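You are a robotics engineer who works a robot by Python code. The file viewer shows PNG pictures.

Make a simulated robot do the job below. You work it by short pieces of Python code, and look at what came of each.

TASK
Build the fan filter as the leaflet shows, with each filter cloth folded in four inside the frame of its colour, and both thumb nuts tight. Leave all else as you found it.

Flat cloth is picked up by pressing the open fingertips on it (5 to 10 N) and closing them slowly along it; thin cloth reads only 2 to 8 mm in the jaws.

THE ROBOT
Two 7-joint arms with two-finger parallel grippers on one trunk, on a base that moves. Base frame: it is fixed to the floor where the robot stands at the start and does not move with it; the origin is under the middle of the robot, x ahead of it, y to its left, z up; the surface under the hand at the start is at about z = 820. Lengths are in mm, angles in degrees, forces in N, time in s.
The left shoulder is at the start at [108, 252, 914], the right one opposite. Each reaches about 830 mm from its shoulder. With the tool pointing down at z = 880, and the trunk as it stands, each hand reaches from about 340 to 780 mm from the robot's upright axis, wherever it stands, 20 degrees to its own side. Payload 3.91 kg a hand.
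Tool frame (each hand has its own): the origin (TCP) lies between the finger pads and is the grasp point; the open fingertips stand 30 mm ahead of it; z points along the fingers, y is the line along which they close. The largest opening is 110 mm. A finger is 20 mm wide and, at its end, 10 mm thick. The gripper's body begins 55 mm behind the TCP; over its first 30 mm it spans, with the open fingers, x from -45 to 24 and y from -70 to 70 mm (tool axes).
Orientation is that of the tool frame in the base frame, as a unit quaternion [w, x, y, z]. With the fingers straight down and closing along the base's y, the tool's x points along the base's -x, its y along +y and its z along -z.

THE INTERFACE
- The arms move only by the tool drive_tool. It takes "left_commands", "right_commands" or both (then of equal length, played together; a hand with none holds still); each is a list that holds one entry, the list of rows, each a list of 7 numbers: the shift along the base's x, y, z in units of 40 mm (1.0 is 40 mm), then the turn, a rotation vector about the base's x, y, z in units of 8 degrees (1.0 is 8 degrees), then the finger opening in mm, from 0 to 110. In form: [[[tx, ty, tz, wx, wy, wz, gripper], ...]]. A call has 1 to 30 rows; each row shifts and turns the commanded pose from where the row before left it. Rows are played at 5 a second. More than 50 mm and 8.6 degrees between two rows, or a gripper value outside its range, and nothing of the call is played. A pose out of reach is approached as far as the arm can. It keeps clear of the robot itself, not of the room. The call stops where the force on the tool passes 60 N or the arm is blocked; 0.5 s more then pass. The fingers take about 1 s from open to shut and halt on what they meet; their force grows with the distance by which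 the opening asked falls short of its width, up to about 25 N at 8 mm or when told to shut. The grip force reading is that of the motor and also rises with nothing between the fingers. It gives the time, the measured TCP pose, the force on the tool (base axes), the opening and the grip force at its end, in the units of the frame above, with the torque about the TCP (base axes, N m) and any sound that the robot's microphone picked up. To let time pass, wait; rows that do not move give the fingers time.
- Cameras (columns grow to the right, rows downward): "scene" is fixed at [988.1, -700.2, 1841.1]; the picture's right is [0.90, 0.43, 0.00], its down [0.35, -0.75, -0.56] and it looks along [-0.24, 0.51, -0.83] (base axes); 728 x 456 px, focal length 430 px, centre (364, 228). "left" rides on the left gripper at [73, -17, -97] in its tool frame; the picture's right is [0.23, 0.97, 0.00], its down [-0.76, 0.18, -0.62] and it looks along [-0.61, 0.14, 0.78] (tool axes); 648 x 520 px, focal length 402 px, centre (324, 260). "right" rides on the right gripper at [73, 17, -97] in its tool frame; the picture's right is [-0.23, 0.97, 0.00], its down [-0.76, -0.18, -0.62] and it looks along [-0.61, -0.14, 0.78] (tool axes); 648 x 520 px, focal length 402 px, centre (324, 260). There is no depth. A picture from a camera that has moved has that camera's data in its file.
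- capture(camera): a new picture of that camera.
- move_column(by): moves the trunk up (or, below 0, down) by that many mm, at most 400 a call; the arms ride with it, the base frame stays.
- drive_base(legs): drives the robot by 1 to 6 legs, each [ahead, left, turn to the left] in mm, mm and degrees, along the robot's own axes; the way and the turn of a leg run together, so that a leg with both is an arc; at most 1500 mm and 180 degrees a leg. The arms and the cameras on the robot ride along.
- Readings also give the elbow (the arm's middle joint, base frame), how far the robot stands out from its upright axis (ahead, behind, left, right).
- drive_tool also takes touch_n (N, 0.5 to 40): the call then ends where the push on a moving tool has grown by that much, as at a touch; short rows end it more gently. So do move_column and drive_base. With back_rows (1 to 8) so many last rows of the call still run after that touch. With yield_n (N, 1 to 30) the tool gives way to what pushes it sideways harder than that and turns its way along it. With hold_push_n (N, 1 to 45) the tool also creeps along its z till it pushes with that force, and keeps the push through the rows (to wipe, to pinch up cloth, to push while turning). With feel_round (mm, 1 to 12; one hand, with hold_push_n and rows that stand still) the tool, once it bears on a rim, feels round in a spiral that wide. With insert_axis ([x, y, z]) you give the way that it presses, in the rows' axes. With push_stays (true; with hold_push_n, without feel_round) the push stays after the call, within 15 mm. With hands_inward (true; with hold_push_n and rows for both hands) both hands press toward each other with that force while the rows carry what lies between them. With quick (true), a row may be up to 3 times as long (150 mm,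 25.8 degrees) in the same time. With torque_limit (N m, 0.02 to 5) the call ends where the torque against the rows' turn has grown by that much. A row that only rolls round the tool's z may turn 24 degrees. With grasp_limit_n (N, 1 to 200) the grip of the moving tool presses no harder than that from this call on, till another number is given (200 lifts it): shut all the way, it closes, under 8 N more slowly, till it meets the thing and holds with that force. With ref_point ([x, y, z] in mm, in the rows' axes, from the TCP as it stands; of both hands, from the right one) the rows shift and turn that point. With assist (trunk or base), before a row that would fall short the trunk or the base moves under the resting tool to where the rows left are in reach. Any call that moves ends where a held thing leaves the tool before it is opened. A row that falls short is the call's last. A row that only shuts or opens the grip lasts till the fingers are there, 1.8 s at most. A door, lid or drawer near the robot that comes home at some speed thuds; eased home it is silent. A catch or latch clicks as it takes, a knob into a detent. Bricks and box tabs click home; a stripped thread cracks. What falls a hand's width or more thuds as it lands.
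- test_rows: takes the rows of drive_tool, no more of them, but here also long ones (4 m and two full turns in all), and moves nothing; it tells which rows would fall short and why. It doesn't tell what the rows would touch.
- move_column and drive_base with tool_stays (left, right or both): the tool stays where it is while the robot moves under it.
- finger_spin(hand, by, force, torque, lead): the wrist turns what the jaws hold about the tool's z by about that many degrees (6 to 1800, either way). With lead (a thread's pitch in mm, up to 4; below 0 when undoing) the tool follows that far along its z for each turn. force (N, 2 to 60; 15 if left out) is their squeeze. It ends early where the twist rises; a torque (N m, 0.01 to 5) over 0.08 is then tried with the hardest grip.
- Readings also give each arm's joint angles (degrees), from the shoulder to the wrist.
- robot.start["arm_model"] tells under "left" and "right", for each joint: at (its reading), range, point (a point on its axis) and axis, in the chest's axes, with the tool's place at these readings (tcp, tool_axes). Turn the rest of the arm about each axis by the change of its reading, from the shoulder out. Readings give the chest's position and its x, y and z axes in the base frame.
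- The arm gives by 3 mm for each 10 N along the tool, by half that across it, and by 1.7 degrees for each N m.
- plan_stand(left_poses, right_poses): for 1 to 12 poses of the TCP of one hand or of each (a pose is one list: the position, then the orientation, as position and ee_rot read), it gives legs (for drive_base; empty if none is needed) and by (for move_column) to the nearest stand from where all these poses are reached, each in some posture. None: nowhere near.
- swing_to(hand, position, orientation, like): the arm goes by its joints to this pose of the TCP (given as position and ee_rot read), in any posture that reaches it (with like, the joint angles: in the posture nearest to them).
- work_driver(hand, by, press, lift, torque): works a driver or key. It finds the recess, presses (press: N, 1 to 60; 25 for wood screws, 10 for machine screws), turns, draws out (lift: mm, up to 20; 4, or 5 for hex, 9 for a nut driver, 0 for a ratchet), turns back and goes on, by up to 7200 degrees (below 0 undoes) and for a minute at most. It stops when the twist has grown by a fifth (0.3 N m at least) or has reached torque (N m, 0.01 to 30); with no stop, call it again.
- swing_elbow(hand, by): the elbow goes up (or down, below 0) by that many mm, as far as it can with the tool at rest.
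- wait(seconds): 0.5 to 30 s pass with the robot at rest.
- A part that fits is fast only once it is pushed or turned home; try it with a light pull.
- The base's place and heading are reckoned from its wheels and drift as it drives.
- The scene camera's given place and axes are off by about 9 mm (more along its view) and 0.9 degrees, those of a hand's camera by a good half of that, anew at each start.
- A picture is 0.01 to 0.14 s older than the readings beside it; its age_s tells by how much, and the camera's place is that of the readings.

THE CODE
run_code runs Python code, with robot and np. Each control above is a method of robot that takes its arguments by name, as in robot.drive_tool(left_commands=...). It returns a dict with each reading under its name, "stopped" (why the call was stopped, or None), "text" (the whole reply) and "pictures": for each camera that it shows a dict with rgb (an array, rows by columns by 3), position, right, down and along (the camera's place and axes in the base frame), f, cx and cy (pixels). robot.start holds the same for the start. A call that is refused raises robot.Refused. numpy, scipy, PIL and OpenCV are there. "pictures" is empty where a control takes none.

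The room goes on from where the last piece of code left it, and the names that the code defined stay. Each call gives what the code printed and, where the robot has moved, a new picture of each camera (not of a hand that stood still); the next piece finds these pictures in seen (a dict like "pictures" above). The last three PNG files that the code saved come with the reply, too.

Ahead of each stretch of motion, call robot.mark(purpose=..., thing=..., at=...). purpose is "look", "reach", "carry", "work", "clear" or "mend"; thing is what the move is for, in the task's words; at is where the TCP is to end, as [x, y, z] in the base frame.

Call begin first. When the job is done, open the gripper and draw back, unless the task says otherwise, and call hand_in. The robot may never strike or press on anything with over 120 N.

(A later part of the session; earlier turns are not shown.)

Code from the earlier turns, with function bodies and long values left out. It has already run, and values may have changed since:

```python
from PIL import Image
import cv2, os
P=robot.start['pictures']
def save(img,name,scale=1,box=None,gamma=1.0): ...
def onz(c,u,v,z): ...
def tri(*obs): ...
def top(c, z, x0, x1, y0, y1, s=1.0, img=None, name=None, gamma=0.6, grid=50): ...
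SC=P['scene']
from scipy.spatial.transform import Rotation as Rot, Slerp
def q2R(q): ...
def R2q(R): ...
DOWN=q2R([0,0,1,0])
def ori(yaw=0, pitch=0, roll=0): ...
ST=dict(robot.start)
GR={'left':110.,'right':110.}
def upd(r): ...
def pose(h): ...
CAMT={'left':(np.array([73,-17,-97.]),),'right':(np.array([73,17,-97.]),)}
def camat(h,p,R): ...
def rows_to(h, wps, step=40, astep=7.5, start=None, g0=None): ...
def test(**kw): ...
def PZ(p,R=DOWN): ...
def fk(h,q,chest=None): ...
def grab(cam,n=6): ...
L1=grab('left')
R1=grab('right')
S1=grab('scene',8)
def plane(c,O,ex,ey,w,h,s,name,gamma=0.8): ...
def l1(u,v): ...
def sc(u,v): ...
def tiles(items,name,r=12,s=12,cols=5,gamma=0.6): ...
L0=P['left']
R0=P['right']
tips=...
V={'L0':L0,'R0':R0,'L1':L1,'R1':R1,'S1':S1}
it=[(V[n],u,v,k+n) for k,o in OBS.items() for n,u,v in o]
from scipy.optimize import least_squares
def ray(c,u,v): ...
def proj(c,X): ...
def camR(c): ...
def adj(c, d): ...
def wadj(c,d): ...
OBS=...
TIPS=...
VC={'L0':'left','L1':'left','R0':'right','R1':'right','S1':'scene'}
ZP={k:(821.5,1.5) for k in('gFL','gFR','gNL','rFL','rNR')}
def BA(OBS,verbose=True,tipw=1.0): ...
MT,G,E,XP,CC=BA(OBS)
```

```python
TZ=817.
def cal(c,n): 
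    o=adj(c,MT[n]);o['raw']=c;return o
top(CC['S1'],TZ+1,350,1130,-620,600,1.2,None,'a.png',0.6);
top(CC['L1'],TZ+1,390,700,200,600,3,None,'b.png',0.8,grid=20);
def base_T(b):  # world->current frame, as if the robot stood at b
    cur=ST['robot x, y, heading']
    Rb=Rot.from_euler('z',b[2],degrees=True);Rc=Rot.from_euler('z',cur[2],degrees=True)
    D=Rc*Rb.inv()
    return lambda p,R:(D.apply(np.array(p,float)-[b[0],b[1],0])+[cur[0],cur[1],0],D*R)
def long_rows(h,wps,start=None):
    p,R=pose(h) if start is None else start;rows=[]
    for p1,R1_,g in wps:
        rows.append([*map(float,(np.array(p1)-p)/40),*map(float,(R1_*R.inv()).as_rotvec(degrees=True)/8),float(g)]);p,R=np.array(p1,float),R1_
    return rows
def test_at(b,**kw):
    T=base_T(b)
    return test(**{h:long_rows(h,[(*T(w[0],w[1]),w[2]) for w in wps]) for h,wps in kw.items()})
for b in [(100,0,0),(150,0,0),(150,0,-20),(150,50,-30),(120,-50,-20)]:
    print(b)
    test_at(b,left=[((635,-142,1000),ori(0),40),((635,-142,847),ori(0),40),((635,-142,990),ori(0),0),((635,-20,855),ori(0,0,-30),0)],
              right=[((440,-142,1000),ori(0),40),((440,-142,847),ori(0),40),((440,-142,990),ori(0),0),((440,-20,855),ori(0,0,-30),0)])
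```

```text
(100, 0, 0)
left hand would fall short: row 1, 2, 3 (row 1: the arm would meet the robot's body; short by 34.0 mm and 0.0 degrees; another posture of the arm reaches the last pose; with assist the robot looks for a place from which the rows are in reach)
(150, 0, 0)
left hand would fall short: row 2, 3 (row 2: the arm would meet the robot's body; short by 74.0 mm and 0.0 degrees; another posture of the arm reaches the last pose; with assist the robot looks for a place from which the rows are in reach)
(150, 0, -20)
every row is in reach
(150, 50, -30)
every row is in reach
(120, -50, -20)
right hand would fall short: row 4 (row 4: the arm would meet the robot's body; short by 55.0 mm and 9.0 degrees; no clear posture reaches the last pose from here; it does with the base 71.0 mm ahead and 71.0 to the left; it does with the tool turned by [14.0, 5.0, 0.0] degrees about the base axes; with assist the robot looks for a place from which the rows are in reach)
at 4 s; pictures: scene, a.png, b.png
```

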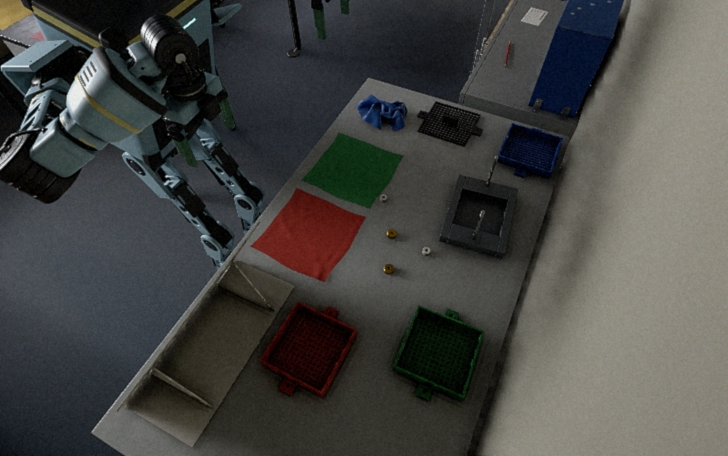

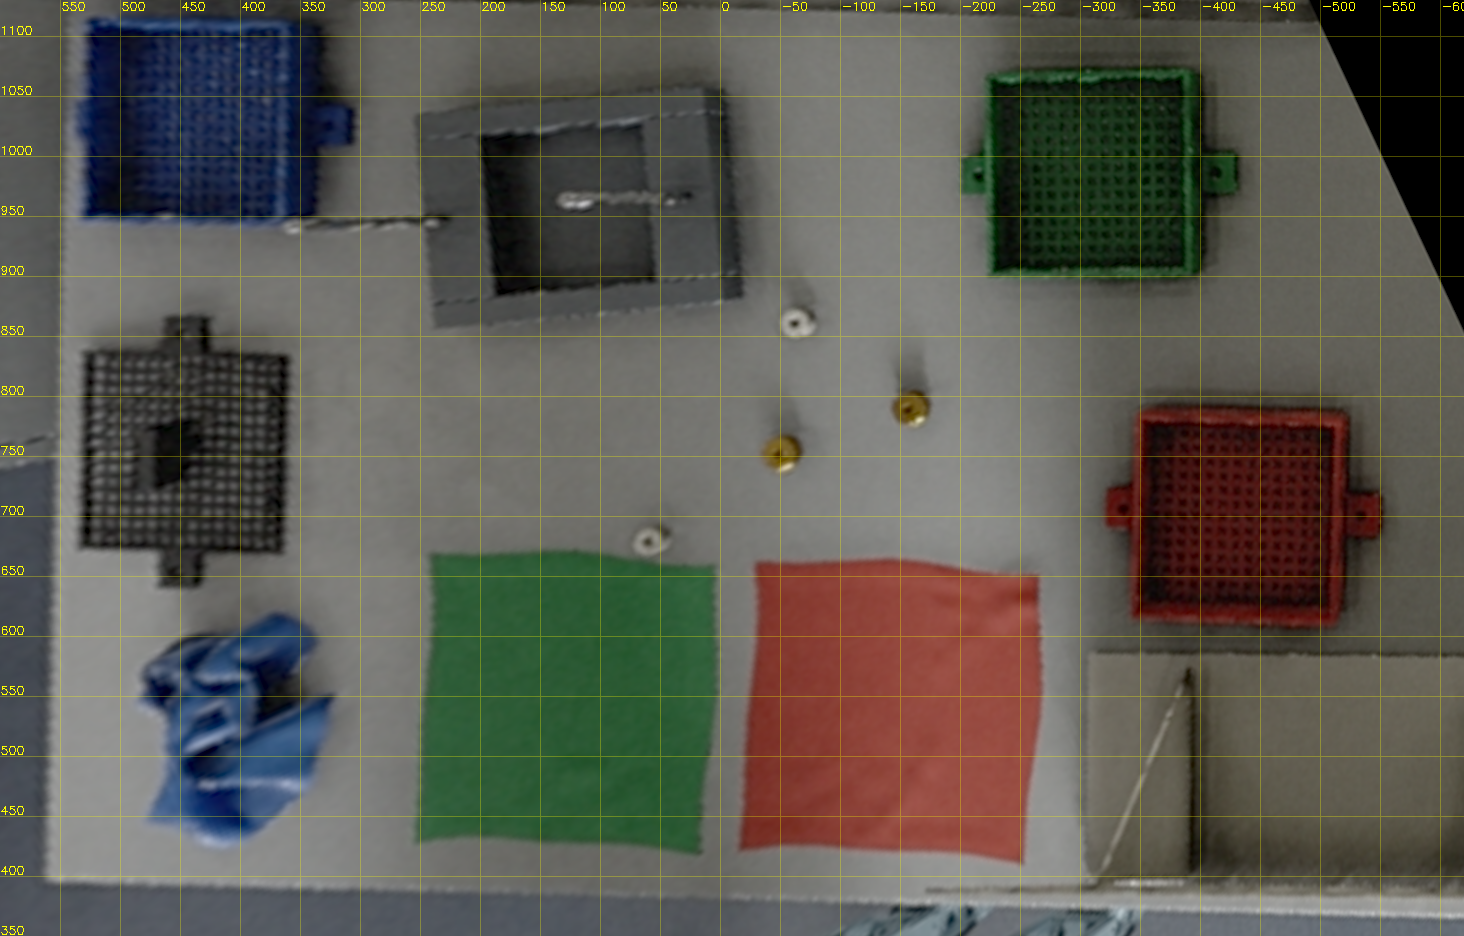

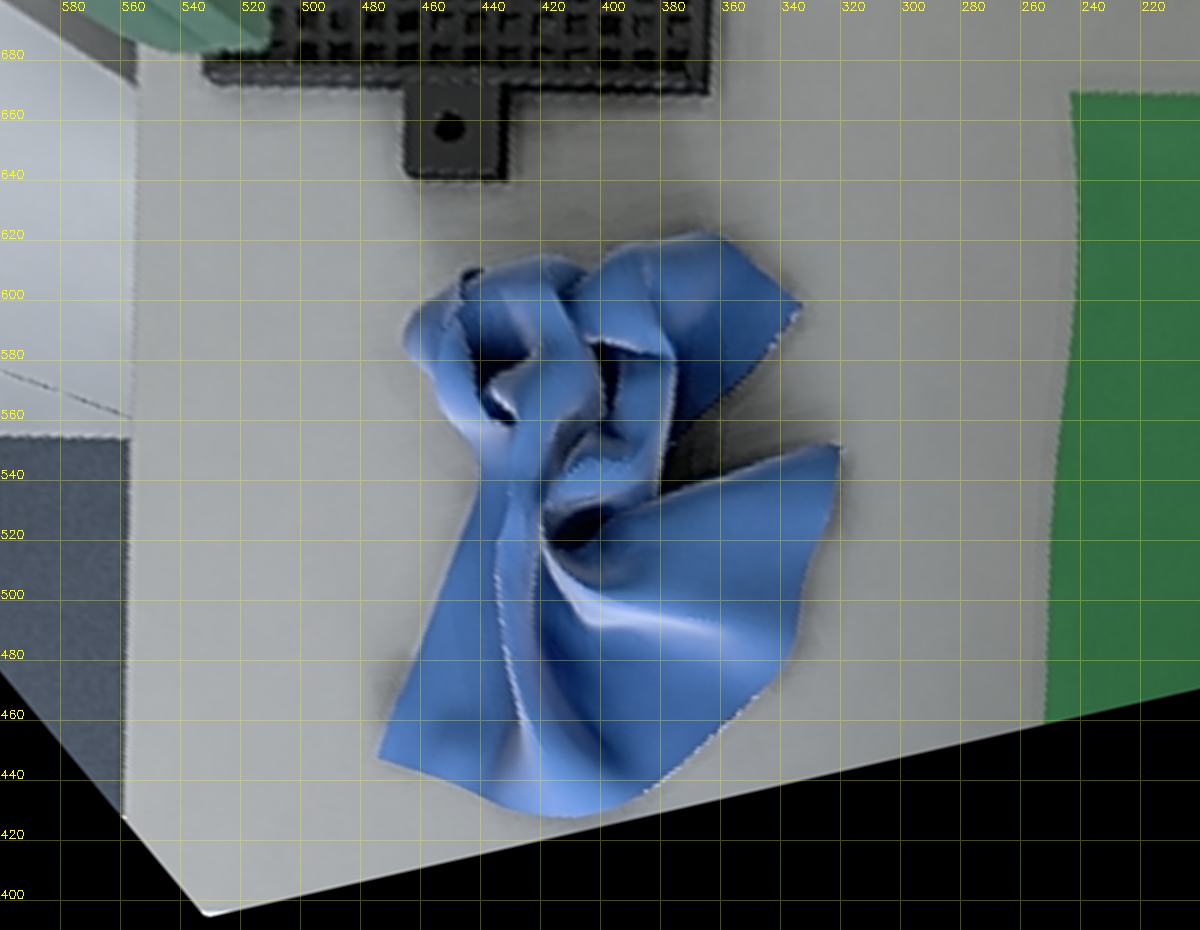

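```python
def leg_to(x,y,th):
    cur=ST['robot x, y, heading'];dth=th-cur[2]
    d=Rot.from_euler('z',-(cur[2]+dth/2),degrees=True).apply([x-cur[0],y-cur[1],0])
    k=1 if abs(dth)<1e-3 else np.radians(dth/2)/np.sin(np.radians(dth/2))
    return [float(d[0]*k),float(d[1]*k),float(dth)]
def brief(r):
    print('t',r['t'],'stopped:',r['stopped'])
    for h in('left','right'):
        if h+'_position' in r:
            R=q2R(r[h+'_ee_rot'])*DOWN.inv();e=R.as_euler('ZYX',degrees=True)
            print(h,r[h+'_position'],'ypr',(e*[1,-1,1]).round(1),'F',r[h+'_ft_force'],'T',r[h+'_ft_torque'],'w',r[h+'_grip_width'],r[h+'_grip_force'],'el',r[h+'_elbow'],'q',np.round(r[h+'_joint angles']).astype(int).tolist())
    known=('left_','right_','t:','trunk','robot x','stands','chest')
    ex=[l for l in r['text'].split('\n') if not l.startswith(known) or 'mean' in l]
    if ex: print(ex)
robot.mark(purpose='reach',thing='red filter cloth',at=[397,-381,1248])
r=upd(robot.drive_base(legs=[leg_to(150,50,-30)]));print(r['text'])
```

```text
t: 6.4
left_position: [661.6, -27.1, 1273.3]
left_ee_rot: [-0.003, 0.258, 0.966, 0.0]
left_ft_force: [0.2, 0.2, -0.4]
left_ft_torque: [-0.02, 0.02, 0.0]
left_grip_width: 110.0
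left_grip_force: 0.1
left_joint angles: [126.0, 32.0, -77.1, 84.2, 106.1, -114.4, 57.4]
left_elbow: [620.0, 248.0, 1329.1]
right_position: [400.3, -380.5, 1249.8]
right_ee_rot: [0.001, 0.257, 0.966, -0.003]
right_ft_force: [-0.2, 0.6, -0.3]
right_ft_torque: [-0.09, -0.03, 0.0]
right_grip_width: 110.0
right_grip_force: 0.0
right_joint angles: [122.8, 46.7, -73.5, 101.3, 108.1, -115.2, 60.5]
right_elbow: [149.8, -495.0, 1300.8]
trunk travel left (down, up): [-476.0, 39.0]
robot x, y, heading: [150.0, 52.4, -29.7]
stands out: [530.0, 280.0, 480.0, 550.0]
chest position: [162.7, 43.3, 1227.0]
chest axes: [[0.8349, -0.4751, -0.2779], [0.4946, 0.8691, -0.0002], [0.2416, -0.1373, 0.9606]]
at 6 s; pictures: scene, right, left
```

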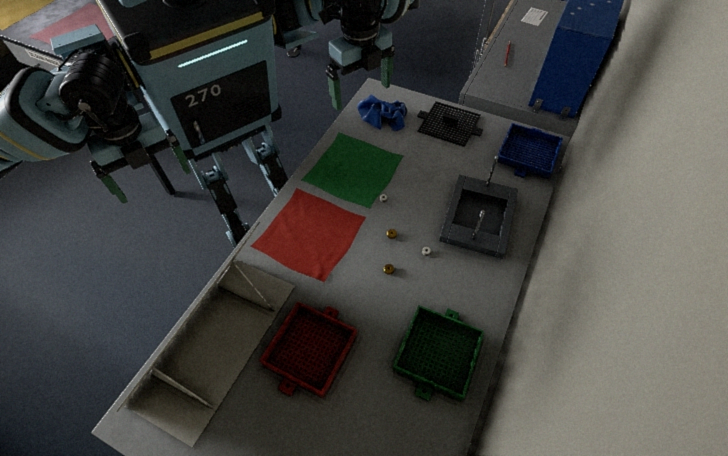

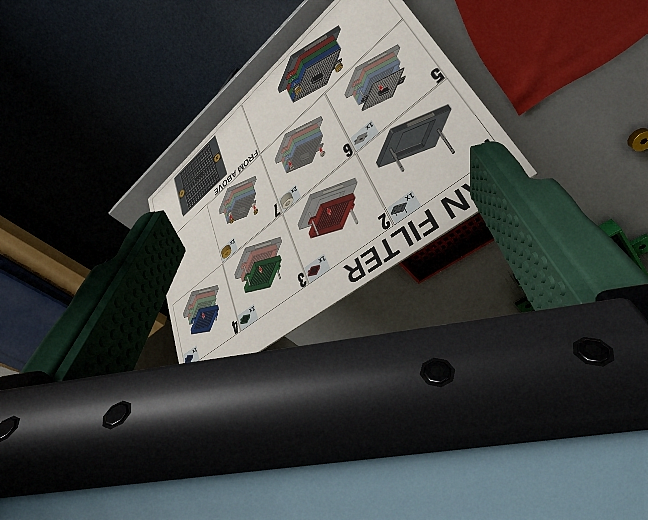

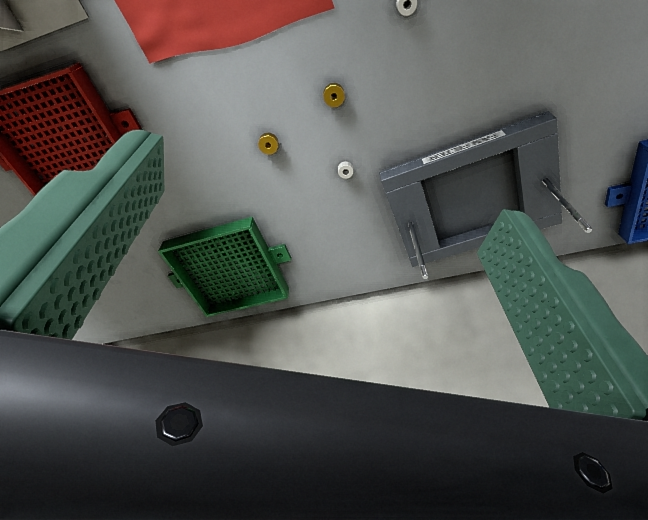

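```python
L2=grab('left');R2=grab('right');S2=grab('scene')
plane(cal(R2,'right'),(560,-295,1100),(0,-1,0),(-0.5,0,-0.866),450,340,3,'a.png')
top(cal(L2,'left'),TZ+1,580,1130,-560,360,1.5,None,'b.png',0.8);
save(S2['rgb'],'c.png',4,(100,0,330,260),0.5)
for k in('sp1','sp2','nut2','rhole','rFR','rFL','stL','bh1'):
    print(k,proj(cal(L2,'left'),XP[k]).round(1),proj(cal(R2,'right'),XP[k]).round(1))
```

```text
sp1 [404.2   5.7] [839.2 -74.6]
sp2 [341.9 173.2] [734.7 136.5]
nut2 [263.1 146.7] [641.7 145.2]
rhole [119.3 125.3] [490.2 183.1]
rFR [143.8  64.5] [517.7 118.9]
rFL [331.3   8.7] [732.1 -26.2]
stL [585.6 233.1] [1255.    63.5]
bh1 [617.7 198.8] [1178.9    7.7]
at 6 s; pictures: a.png, b.png, c.png
```

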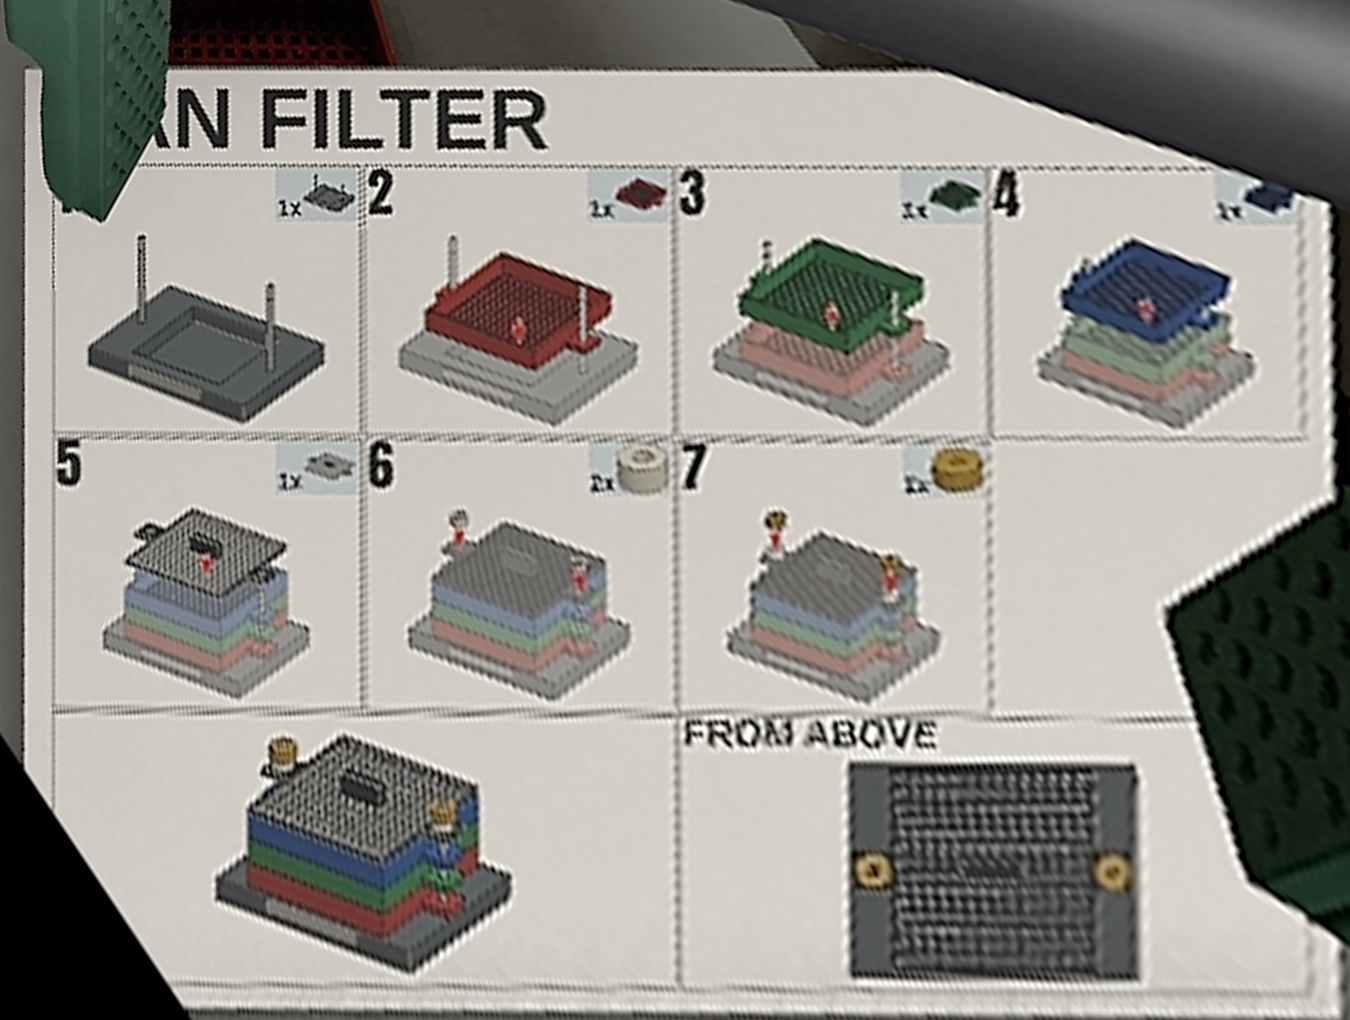

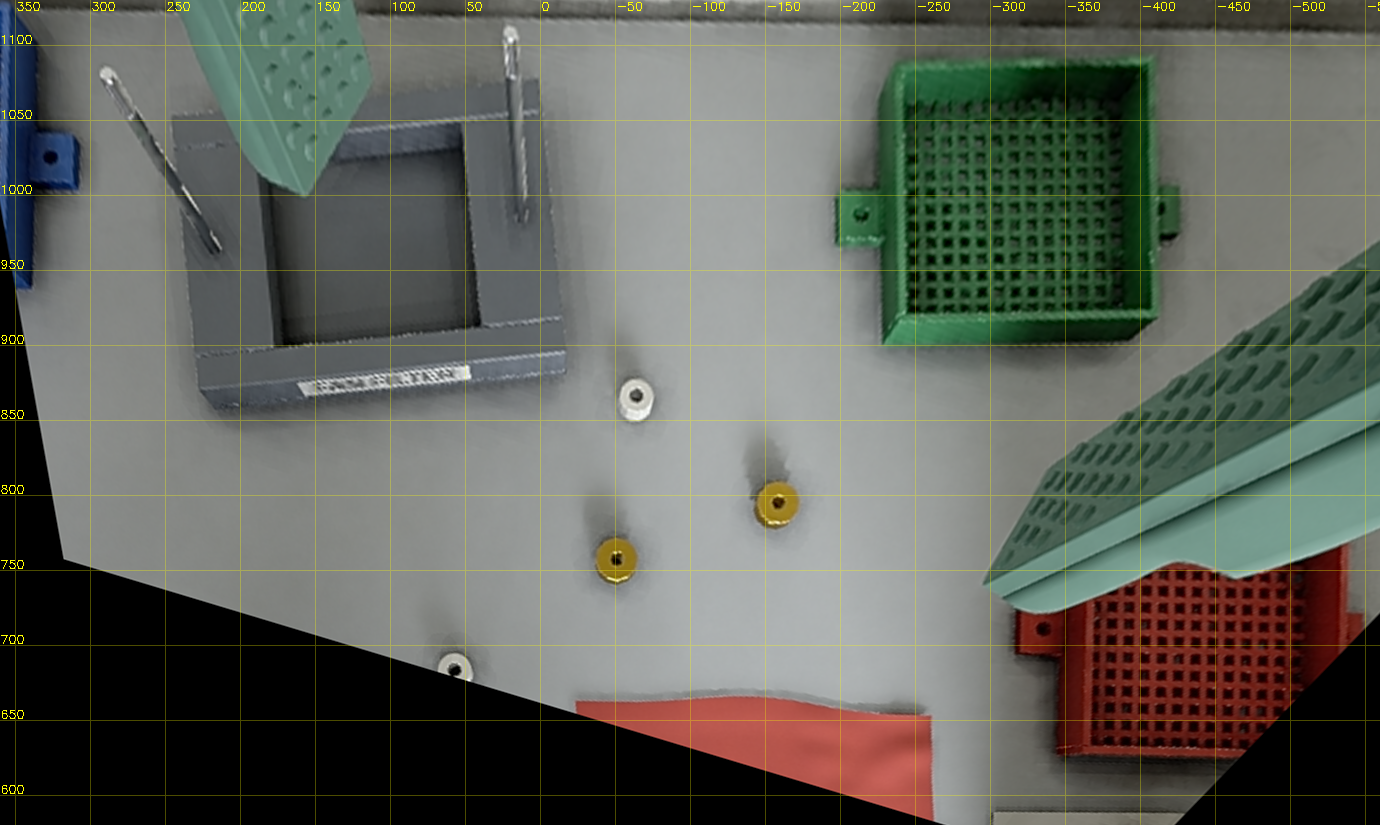

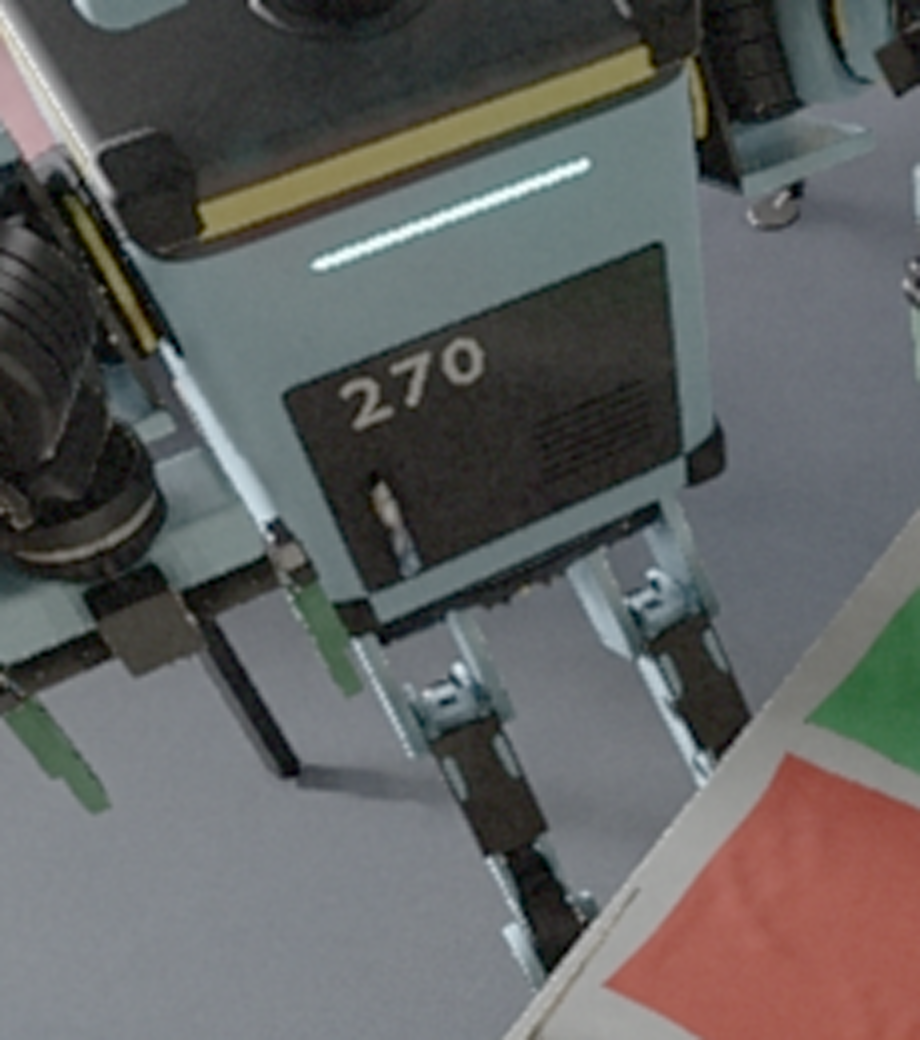

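```python
SCc=CC['S1']
def sym(pr,pl):
    b=ST['robot x, y, heading'];Rb=Rot.from_euler('z',b[2],degrees=True)
    f=lambda x:np.r_[proj(SCc,Rb.apply([x[0],-x[1],x[2]])+[b[0],b[1],0])-pr,proj(SCc,Rb.apply(x)+[b[0],b[1],0])-pl]
    o=least_squares(f,[50,130,900]);return o.x.round(0),o.fun.round(1)
q=lambda u,v:(100+u/4-.4,v/4-.4)
print('panel bottom',sym(q(368,590),q(682,452)))
print('panel top',sym(q(285,393),q(662,242)))
print('bottom corner',sym(q(383,628),q(692,485)))
print('top',sym(q(203,235),q(655,72)))
print('thigh',sym(q(470,728),q(683,630)),sym(q(520,842),q(730,737)))
def both(l,r):
    n=max(len(l),len(r))
    for x in(l,r):
        while len(x)<n: x.append([0,0,0,0,0,0,x[-1][6]])
    return dict(left=l,right=r)
def smooth(h,wps,n,g1=None,start=None,ease=True,gfrac=(0,1)):
    # one flowing path (Bezier over the control poses) in n rows
    p,R=pose(h) if start is None else start
    Ps=[p]+[np.array(w[0],float) for w in wps];Rs=[R]+[w[1] for w in wps]
    def bez(t):
        A=list(Ps);B=list(Rs)
        while len(A)>1:
            A=[a*(1-t)+b*t for a,b in zip(A,A[1:])]
            B=[Rot.from_rotvec((b*a.inv()).as_rotvec()*t)*a for a,b in zip(B,B[1:])]
        return A[0],B[0]
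    ts=np.linspace(0,1,101);S_=[bez(t) for t in ts]
    d=np.r_[0,np.cumsum([max(np.linalg.norm(b[0]-a[0])/50,(b[1]*a[1].inv()).magnitude()*57.3/8.6)+1e-9 for a,b in zip(S_,S_[1:])])]
    if n is None: n=int(np.ceil(d[-1]/0.85))+(2 if ease else 0)
    w=np.ones(n)
    if ease and n>=4: w[0]=.55;w[-1]=.35;w[-2]=.75
    s=np.cumsum(w)/w.sum();g0=GR[h];g1=g0 if g1 is None else g1
    rows=[];pp,RR=p,R
    for si in s:
        p1,R1_=bez(np.interp(si*d[-1],d,ts));gi=np.clip((si-gfrac[0])/(gfrac[1]-gfrac[0]),0,1)
        rows.append([*map(float,(p1-pp)/40),*map(float,(R1_*RR.inv()).as_rotvec(degrees=True)/8),float(g0+(g1-g0)*gi)]);pp,RR=p1,R1_
    return rows
def go(left=None,right=None,show=True,**kw):
    a={}
    if left is not None: a['left_commands']=[left]
    if right is not None: a['right_commands']=[right]
    r=upd(robot.drive_tool(**a,**kw))
    for h,x in(('left',left),('right',right)):
        if x is not None: GR[h]=x[-1][6]
    if show: brief(r)
    return r
Lr=smooth('left',[((640,-140,1050),ori(-8)),((634,-144,885),ori(-2.5))],14,40)
Rr=smooth('right',[((380,-150,1230),ori(-15)),((445,-135,1050),ori(-3)),((450,-135,885),ori(-2.5))],14,40)
test(left=Lr,right=Rr);
```

```text
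panel bottom (array([ 43., 130., 927.]), array([ 0.2,  0.4, -0.2, -0.4]))
panel top (array([ 111.,  130., 1150.]), array([ 0.1,  0.3, -0.1, -0.3]))
bottom corner (array([ 41., 132., 889.]), array([-0. , -0.1,  0. ,  0.1]))
top (array([ 147.,  136., 1280.]), array([ 0.2,  0.5, -0.2, -0.6]))
thigh (array([ 10., 101., 720.]), array([ 0.3,  0.6, -0.3, -0.6])) (array([ 43., 107., 599.]), array([ 0.2,  0.3, -0.2, -0.3]))
every row is in reach
at 6 s; pictures: scene
```

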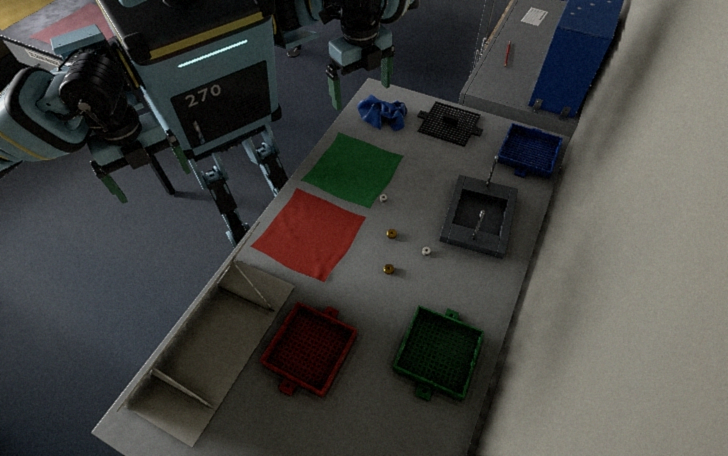

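```python
robot.mark(purpose='reach',thing='red filter cloth',at=[450,-135,885])
r=go(Lr,Rr)
L3=grab('left',3);R3=grab('right',3)
top(cal(L3,'left'),TZ+2,500,850,-330,40,2.5,None,'a.png',0.8,grid=20);
top(cal(R3,'right'),TZ+2,380,730,-330,40,2.5,None,'b.png',0.7,grid=20);
```

```text
t 10.1 stopped: None
left [633.5, -144.3, 884.7] ypr [-2.5 -0.2 -0.1] F [-0.2, 1.0, -0.8] T [-0.14, -0.02, 0.01] w 40.1 0.2 el [617.1, 151.0, 1165.2] q [98, 16, -103, 78, 85, -73, 90]
right [449.7, -135.4, 884.9] ypr [-2.5 -0.   0.1] F [-0.4, -0.1, -0.2] T [0.0, -0.05, -0.01] w 39.8 0.0 el [311.1, -392.9, 1174.1] q [100, 14, -109, 108, 77, -72, 70]
["left joints allow a turn about the tool's z of: [260.0, -80.0]", "right joints allow a turn about the tool's z of: [120.0, -240.0]"]
at 10 s; pictures: scene, right, left, a.png, b.png
```

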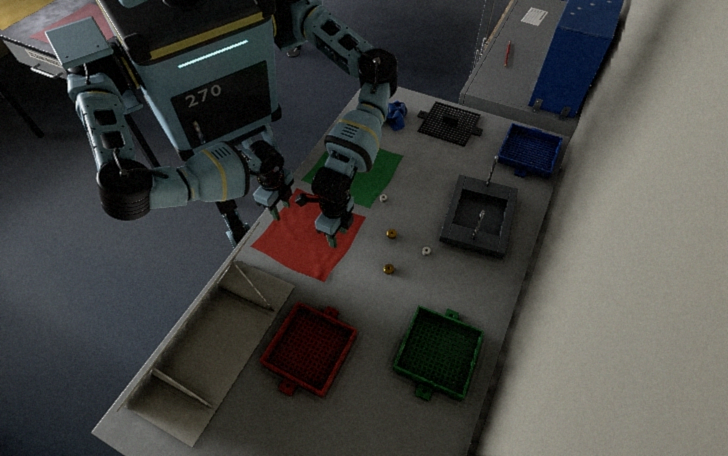

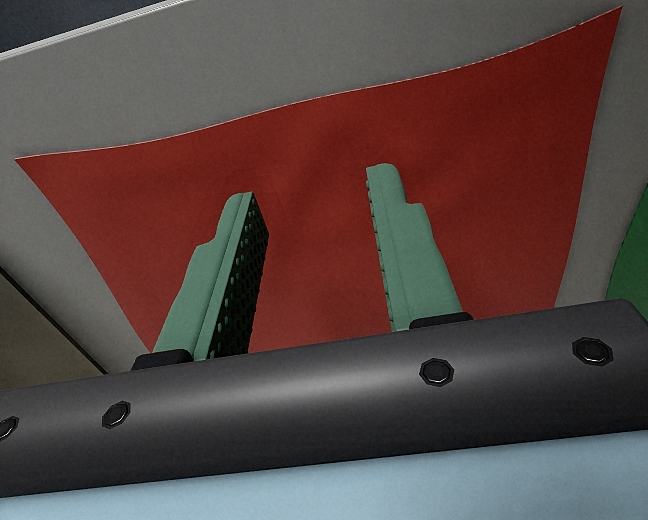

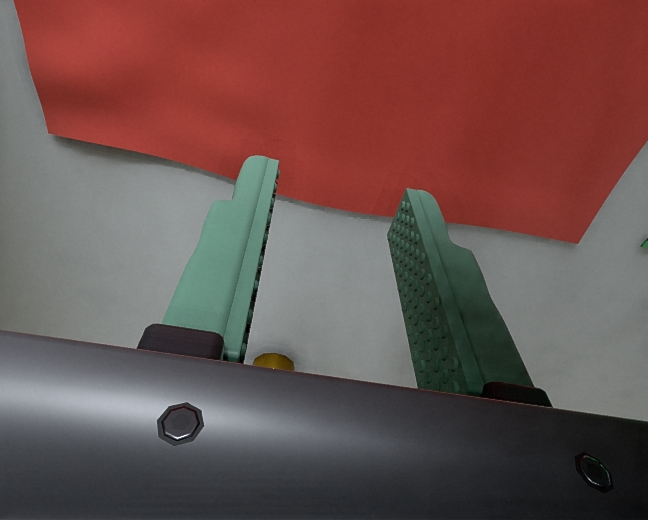

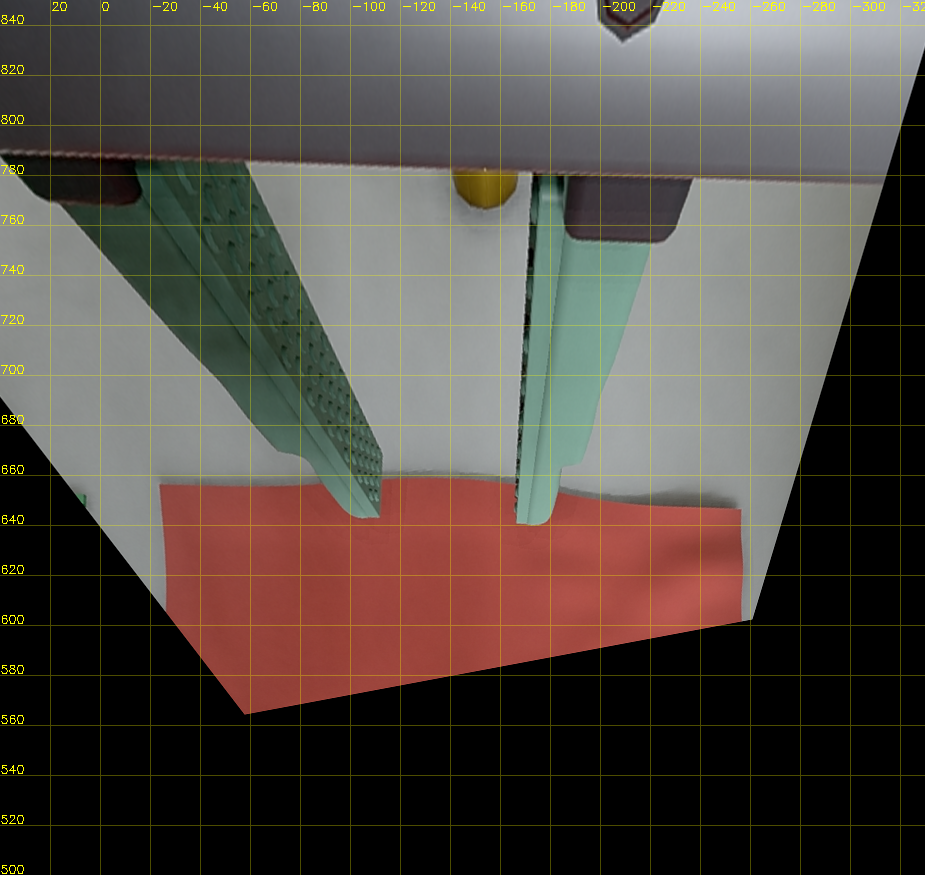

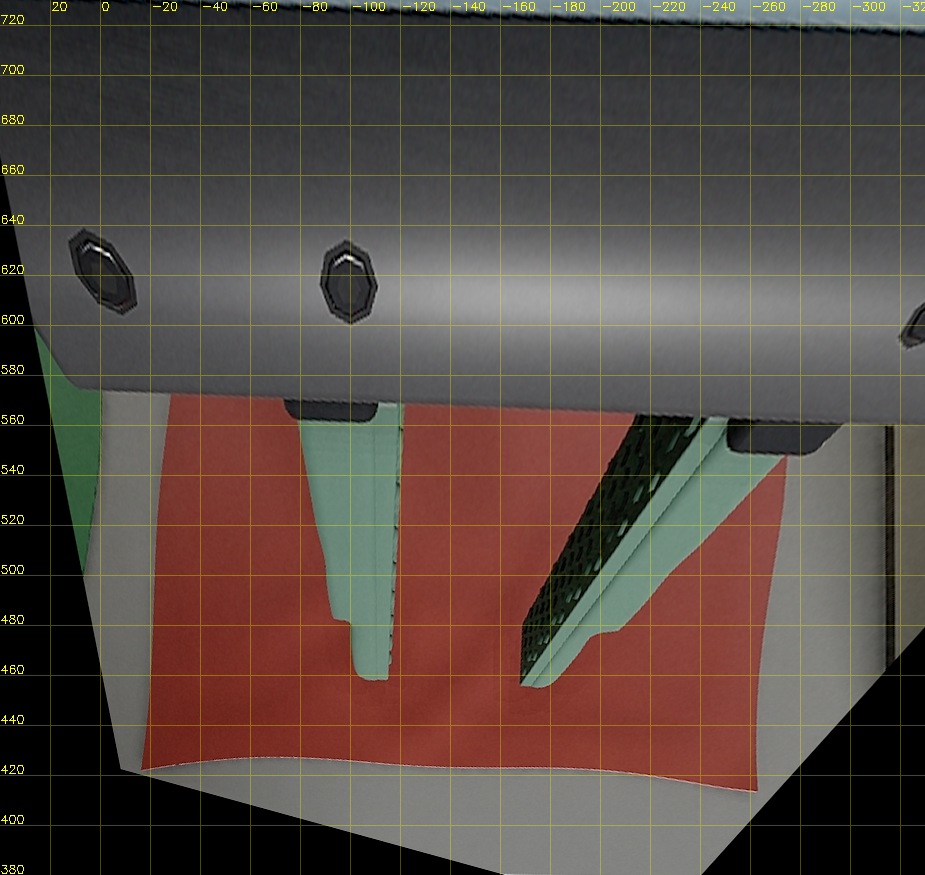

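```python
def still(g,n): return [[0,0,0,0,0,0,float(g)] for i in range(n)]
def closing(g0,n,pre=3,post=2): return still(g0,pre)+[[0,0,0,0,0,0,float(g0*(1-(i+1)/n))] for i in range(n)]+still(0,post)
robot.mark(purpose='reach',thing='red filter cloth',at=[450,-140,853])
r=go(rows_to('left',[((632,-141.5,853),ori(-2.5),40,3)]),rows_to('right',[((450,-140,859),ori(-2.5),40,3)]))
robot.mark(purpose='work',thing='red filter cloth',at=[450,-140,850])
r=go(closing(40,10,4),closing(40,10,4),hold_push_n=7)
```

```text
t 11.2 stopped: None
left [632.2, -141.1, 853.2] ypr [-2.5  0.3  0.1] F [0.0, 1.1, -1.0] T [-0.14, 0.02, 0.01] w 40.1 0.1 el [613.0, 149.0, 1148.1] q [94, 16, -104, 76, 82, -71, 90]
right [450.3, -139.6, 859.2] ypr [-2.5 -0.   0. ] F [0.1, -0.3, -0.4] T [0.04, 0.02, 0.0] w 39.8 0.1 el [309.1, -391.9, 1158.1] q [97, 14, -111, 106, 74, -71, 69]
["left joints allow a turn about the tool's z of: [260.0, -80.0]", "right joints allow a turn about the tool's z of: [130.0, -240.0]"]
t 19.5 stopped: None
left [632.3, -141.8, 846.1] ypr [-2.4  0.6  0. ] F [-0.9, 1.6, 7.1] T [-0.1, 0.01, 0.02] w 4.3 6.3 el [611.0, 147.0, 1142.1] q [94, 15, -104, 75, 82, -70, 90]
right [449.6, -138.8, 853.6] ypr [-2.2  0.2 -0.2] F [0.3, 0.3, 5.8] T [0.02, 0.01, -0.01] w 2.9 3.3 el [309.1, -391.1, 1153.0] q [96, 14, -111, 105, 73, -71, 69]
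['left_mean force: [-0.52, 1.66, 6.56]', 'right_mean force: [0.13, -0.55, 6.5]', "left joints allow a turn about the tool's z of: [260.0, -80.0]", "right joints allow a turn about the tool's z of: [130.0, -240.0]"]
at 20 s; pictures: scene, right, left
```

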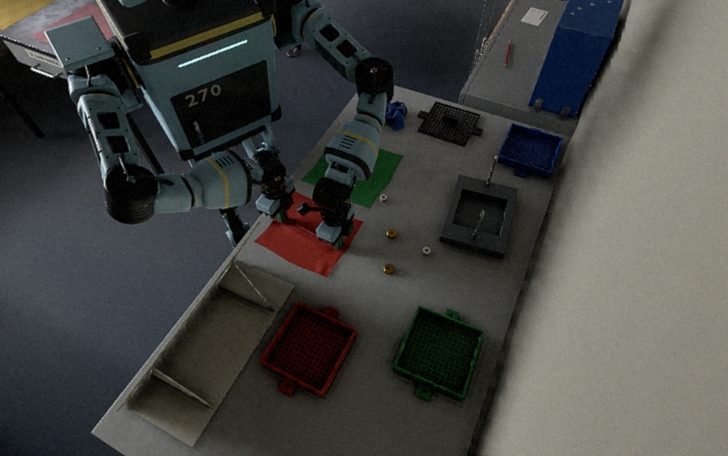

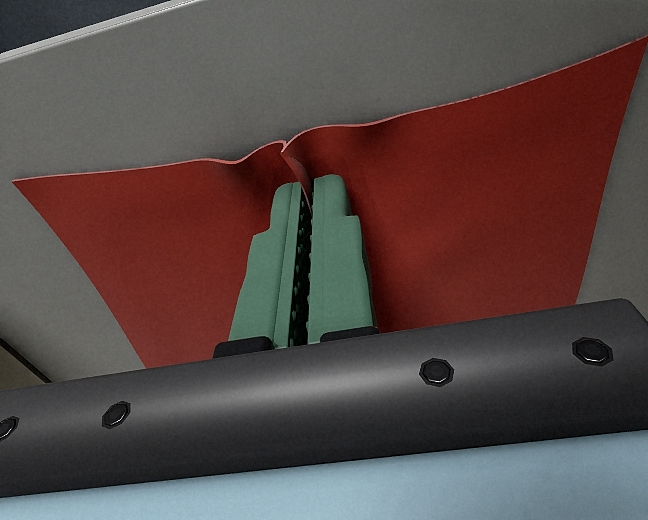

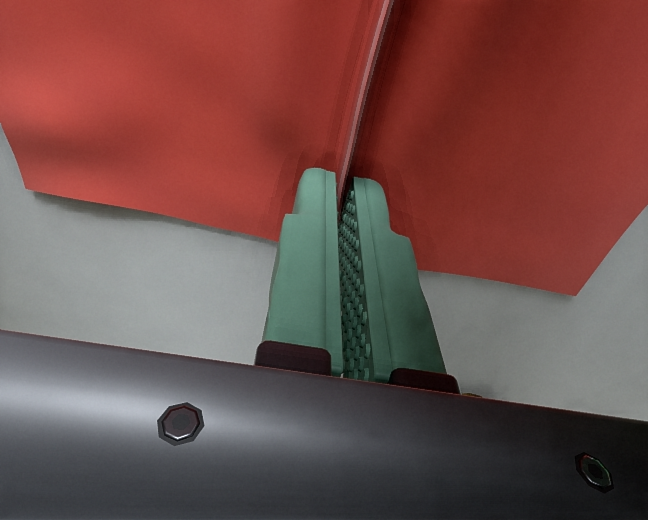

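```python
def rel(h,d,R=None,g=None,n=None):
    p,R0_=pose(h);w=(p+np.array(d,float),R,g);return w if n is None else w+(n,)
def prof(h,pts,g=None):
    # pts: list of (pos,R[,grip]) one per row
    return rows_to(h,[(w[0],w[1],w[2] if len(w)>2 else g,1) for w in pts])
robot.mark(purpose='work',thing='red filter cloth',at=[450,-150,985])
zs=[4,14,32,56,82,106,124,134]
A={}
for h,dx in(('left',1),('right',-1)):
    p,R=pose(h);A[h]=prof(h,[(p+[dx*min(z/30,1),-14*z/134,z],R) for z in zs],0)
r=go(A['left'],A['right'])
S3=grab('scene',4);save(S3['rgb'],'a.png',5,(220,130,420,300),0.6)
```

```text
t 21.6 stopped: None
left [632.8, -154.8, 976.8] ypr [-2.4  0.6  0.1] F [-0.1, 0.9, -1.1] T [-0.13, 0.0, 0.01] w 2.7 2.7 el [621.9, 150.1, 1210.3] q [105, 17, -98, 81, 90, -82, 92]
right [448.7, -153.5, 984.5] ypr [-2.3  0.1 -0.1] F [-0.4, -0.2, -0.6] T [0.02, -0.05, 0.0] w 2.5 3.2 el [296.1, -416.1, 1230.0] q [109, 19, -101, 114, 88, -80, 68]
["left joints allow a turn about the tool's z of: [260.0, -80.0]", "right joints allow a turn about the tool's z of: [100.0, -240.0]"]
at 23 s; pictures: scene, right, left, a.png
```

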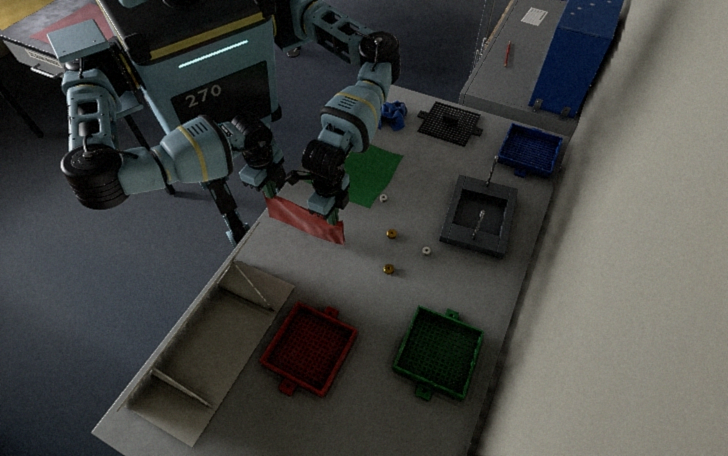

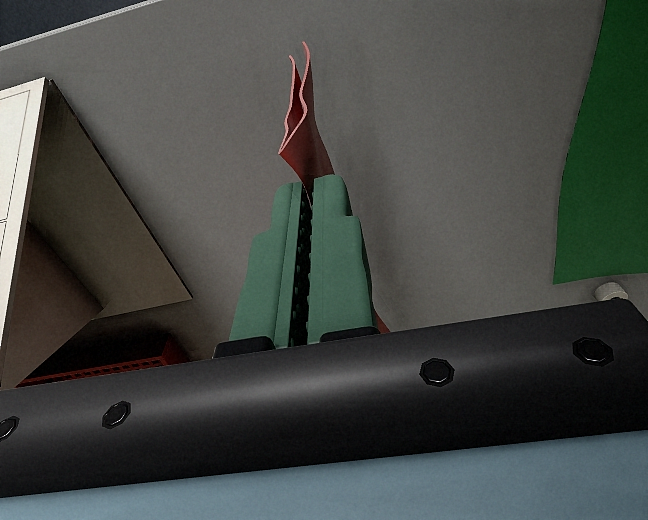

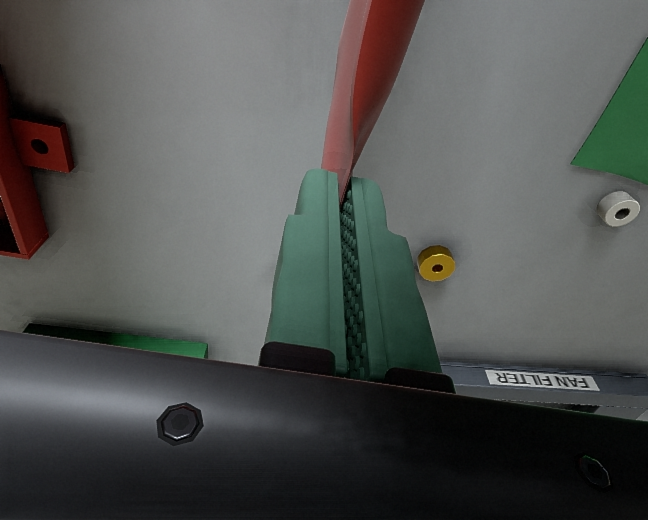

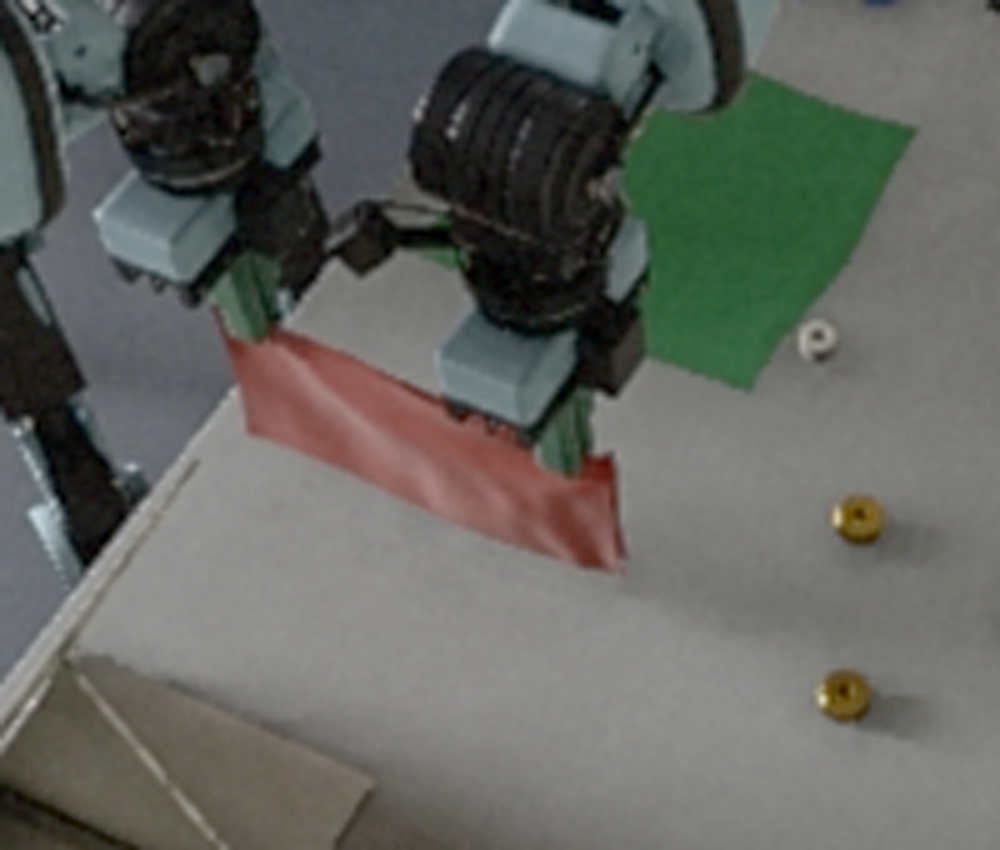

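```python
def tipof(h):
    p,R=pose(h);return p+R.apply([0,0,30])
def from_tip(t,R): return np.array(t,float)-R.apply([0,0,30])
def lay_pts(h,tz,d,path,shift=(0,0,0)):
    # path: list of (along, height, tilt, share of shift, grip)
    t0=tipof(h);R0_=pose(h)[1];d=np.array([*d,0.]);ax=np.cross([0,0,1.],d);out=[]
    for s,hh,tl,k,g in path:
        R=Rot.from_rotvec(ax*np.radians(tl))*R0_
        t=t0+d*s+np.array(shift)*k;t[2]=tz+hh
        out.append((from_tip(t,R),R,g))
    return out
TZH={'left':815.,'right':822.5}
path=[(-2,126,0,.3,0),(-2,116,1,.75,0),(5,104,3,1,0),(19,91,6,1,0),(35,77,10,1,0),(52,62,14,1,0),(69,48,18,1,0),(86,35,22,1,0),(102,24,26,1,0),(115,17,29,1,0),(122,14,30,1,0)]
A={h:prof(h,lay_pts(h,TZH[h],(0,1),path,(45,-2,0))) for h in('left','right')}
test(**A)
robot.mark(purpose='work',thing='red filter cloth',at=[494,-18,862])
r=go(A['left'],A['right'])
S3=grab('scene',4);save(S3['rgb'],'a.png',5,(220,130,420,300),0.6)
```

```text
right hand would fall short: row 10 (row 10: the arm would meet the robot's body; short by 8.0 mm and 2.0 degrees; no clear posture reaches the last pose from here; it does with the base 71.0 mm ahead and 71.0 to the left; it does with the tool turned by [11.0, 9.0, -5.0] degrees about the base axes; with assist the robot looks for a place from which the rows are in reach)
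t 25.7 stopped: None
left [677.9, -28.5, 858.9] ypr [ -2.    1.2 -29.1] F [-0.8, -1.1, -1.9] T [0.0, 0.16, -0.06] w 2.7 2.7 el [613.0, 344.9, 1135.0] q [86, 49, -96, 99, 78, -42, 77]
right [493.7, -33.4, 870.6] ypr [ -2.    1.3 -27.4] F [1.7, 0.2, -0.6] T [-0.05, -0.03, 0.02] w 2.5 3.1 el [372.9, -216.0, 1128.0] q [90, -18, -108, 79, 68, -100, 74]
["right hand out of reach, approached as far as the arm can: row 10 (row 10: the arm would meet the robot's body; short by 8.0 mm and 2.0 degrees)", "left joints allow a turn about the tool's z of: [250.0, -100.0]", "right joints allow a turn about the tool's z of: [100.0, 0.0]"]
at 26 s; pictures: scene, right, left, a.png
```

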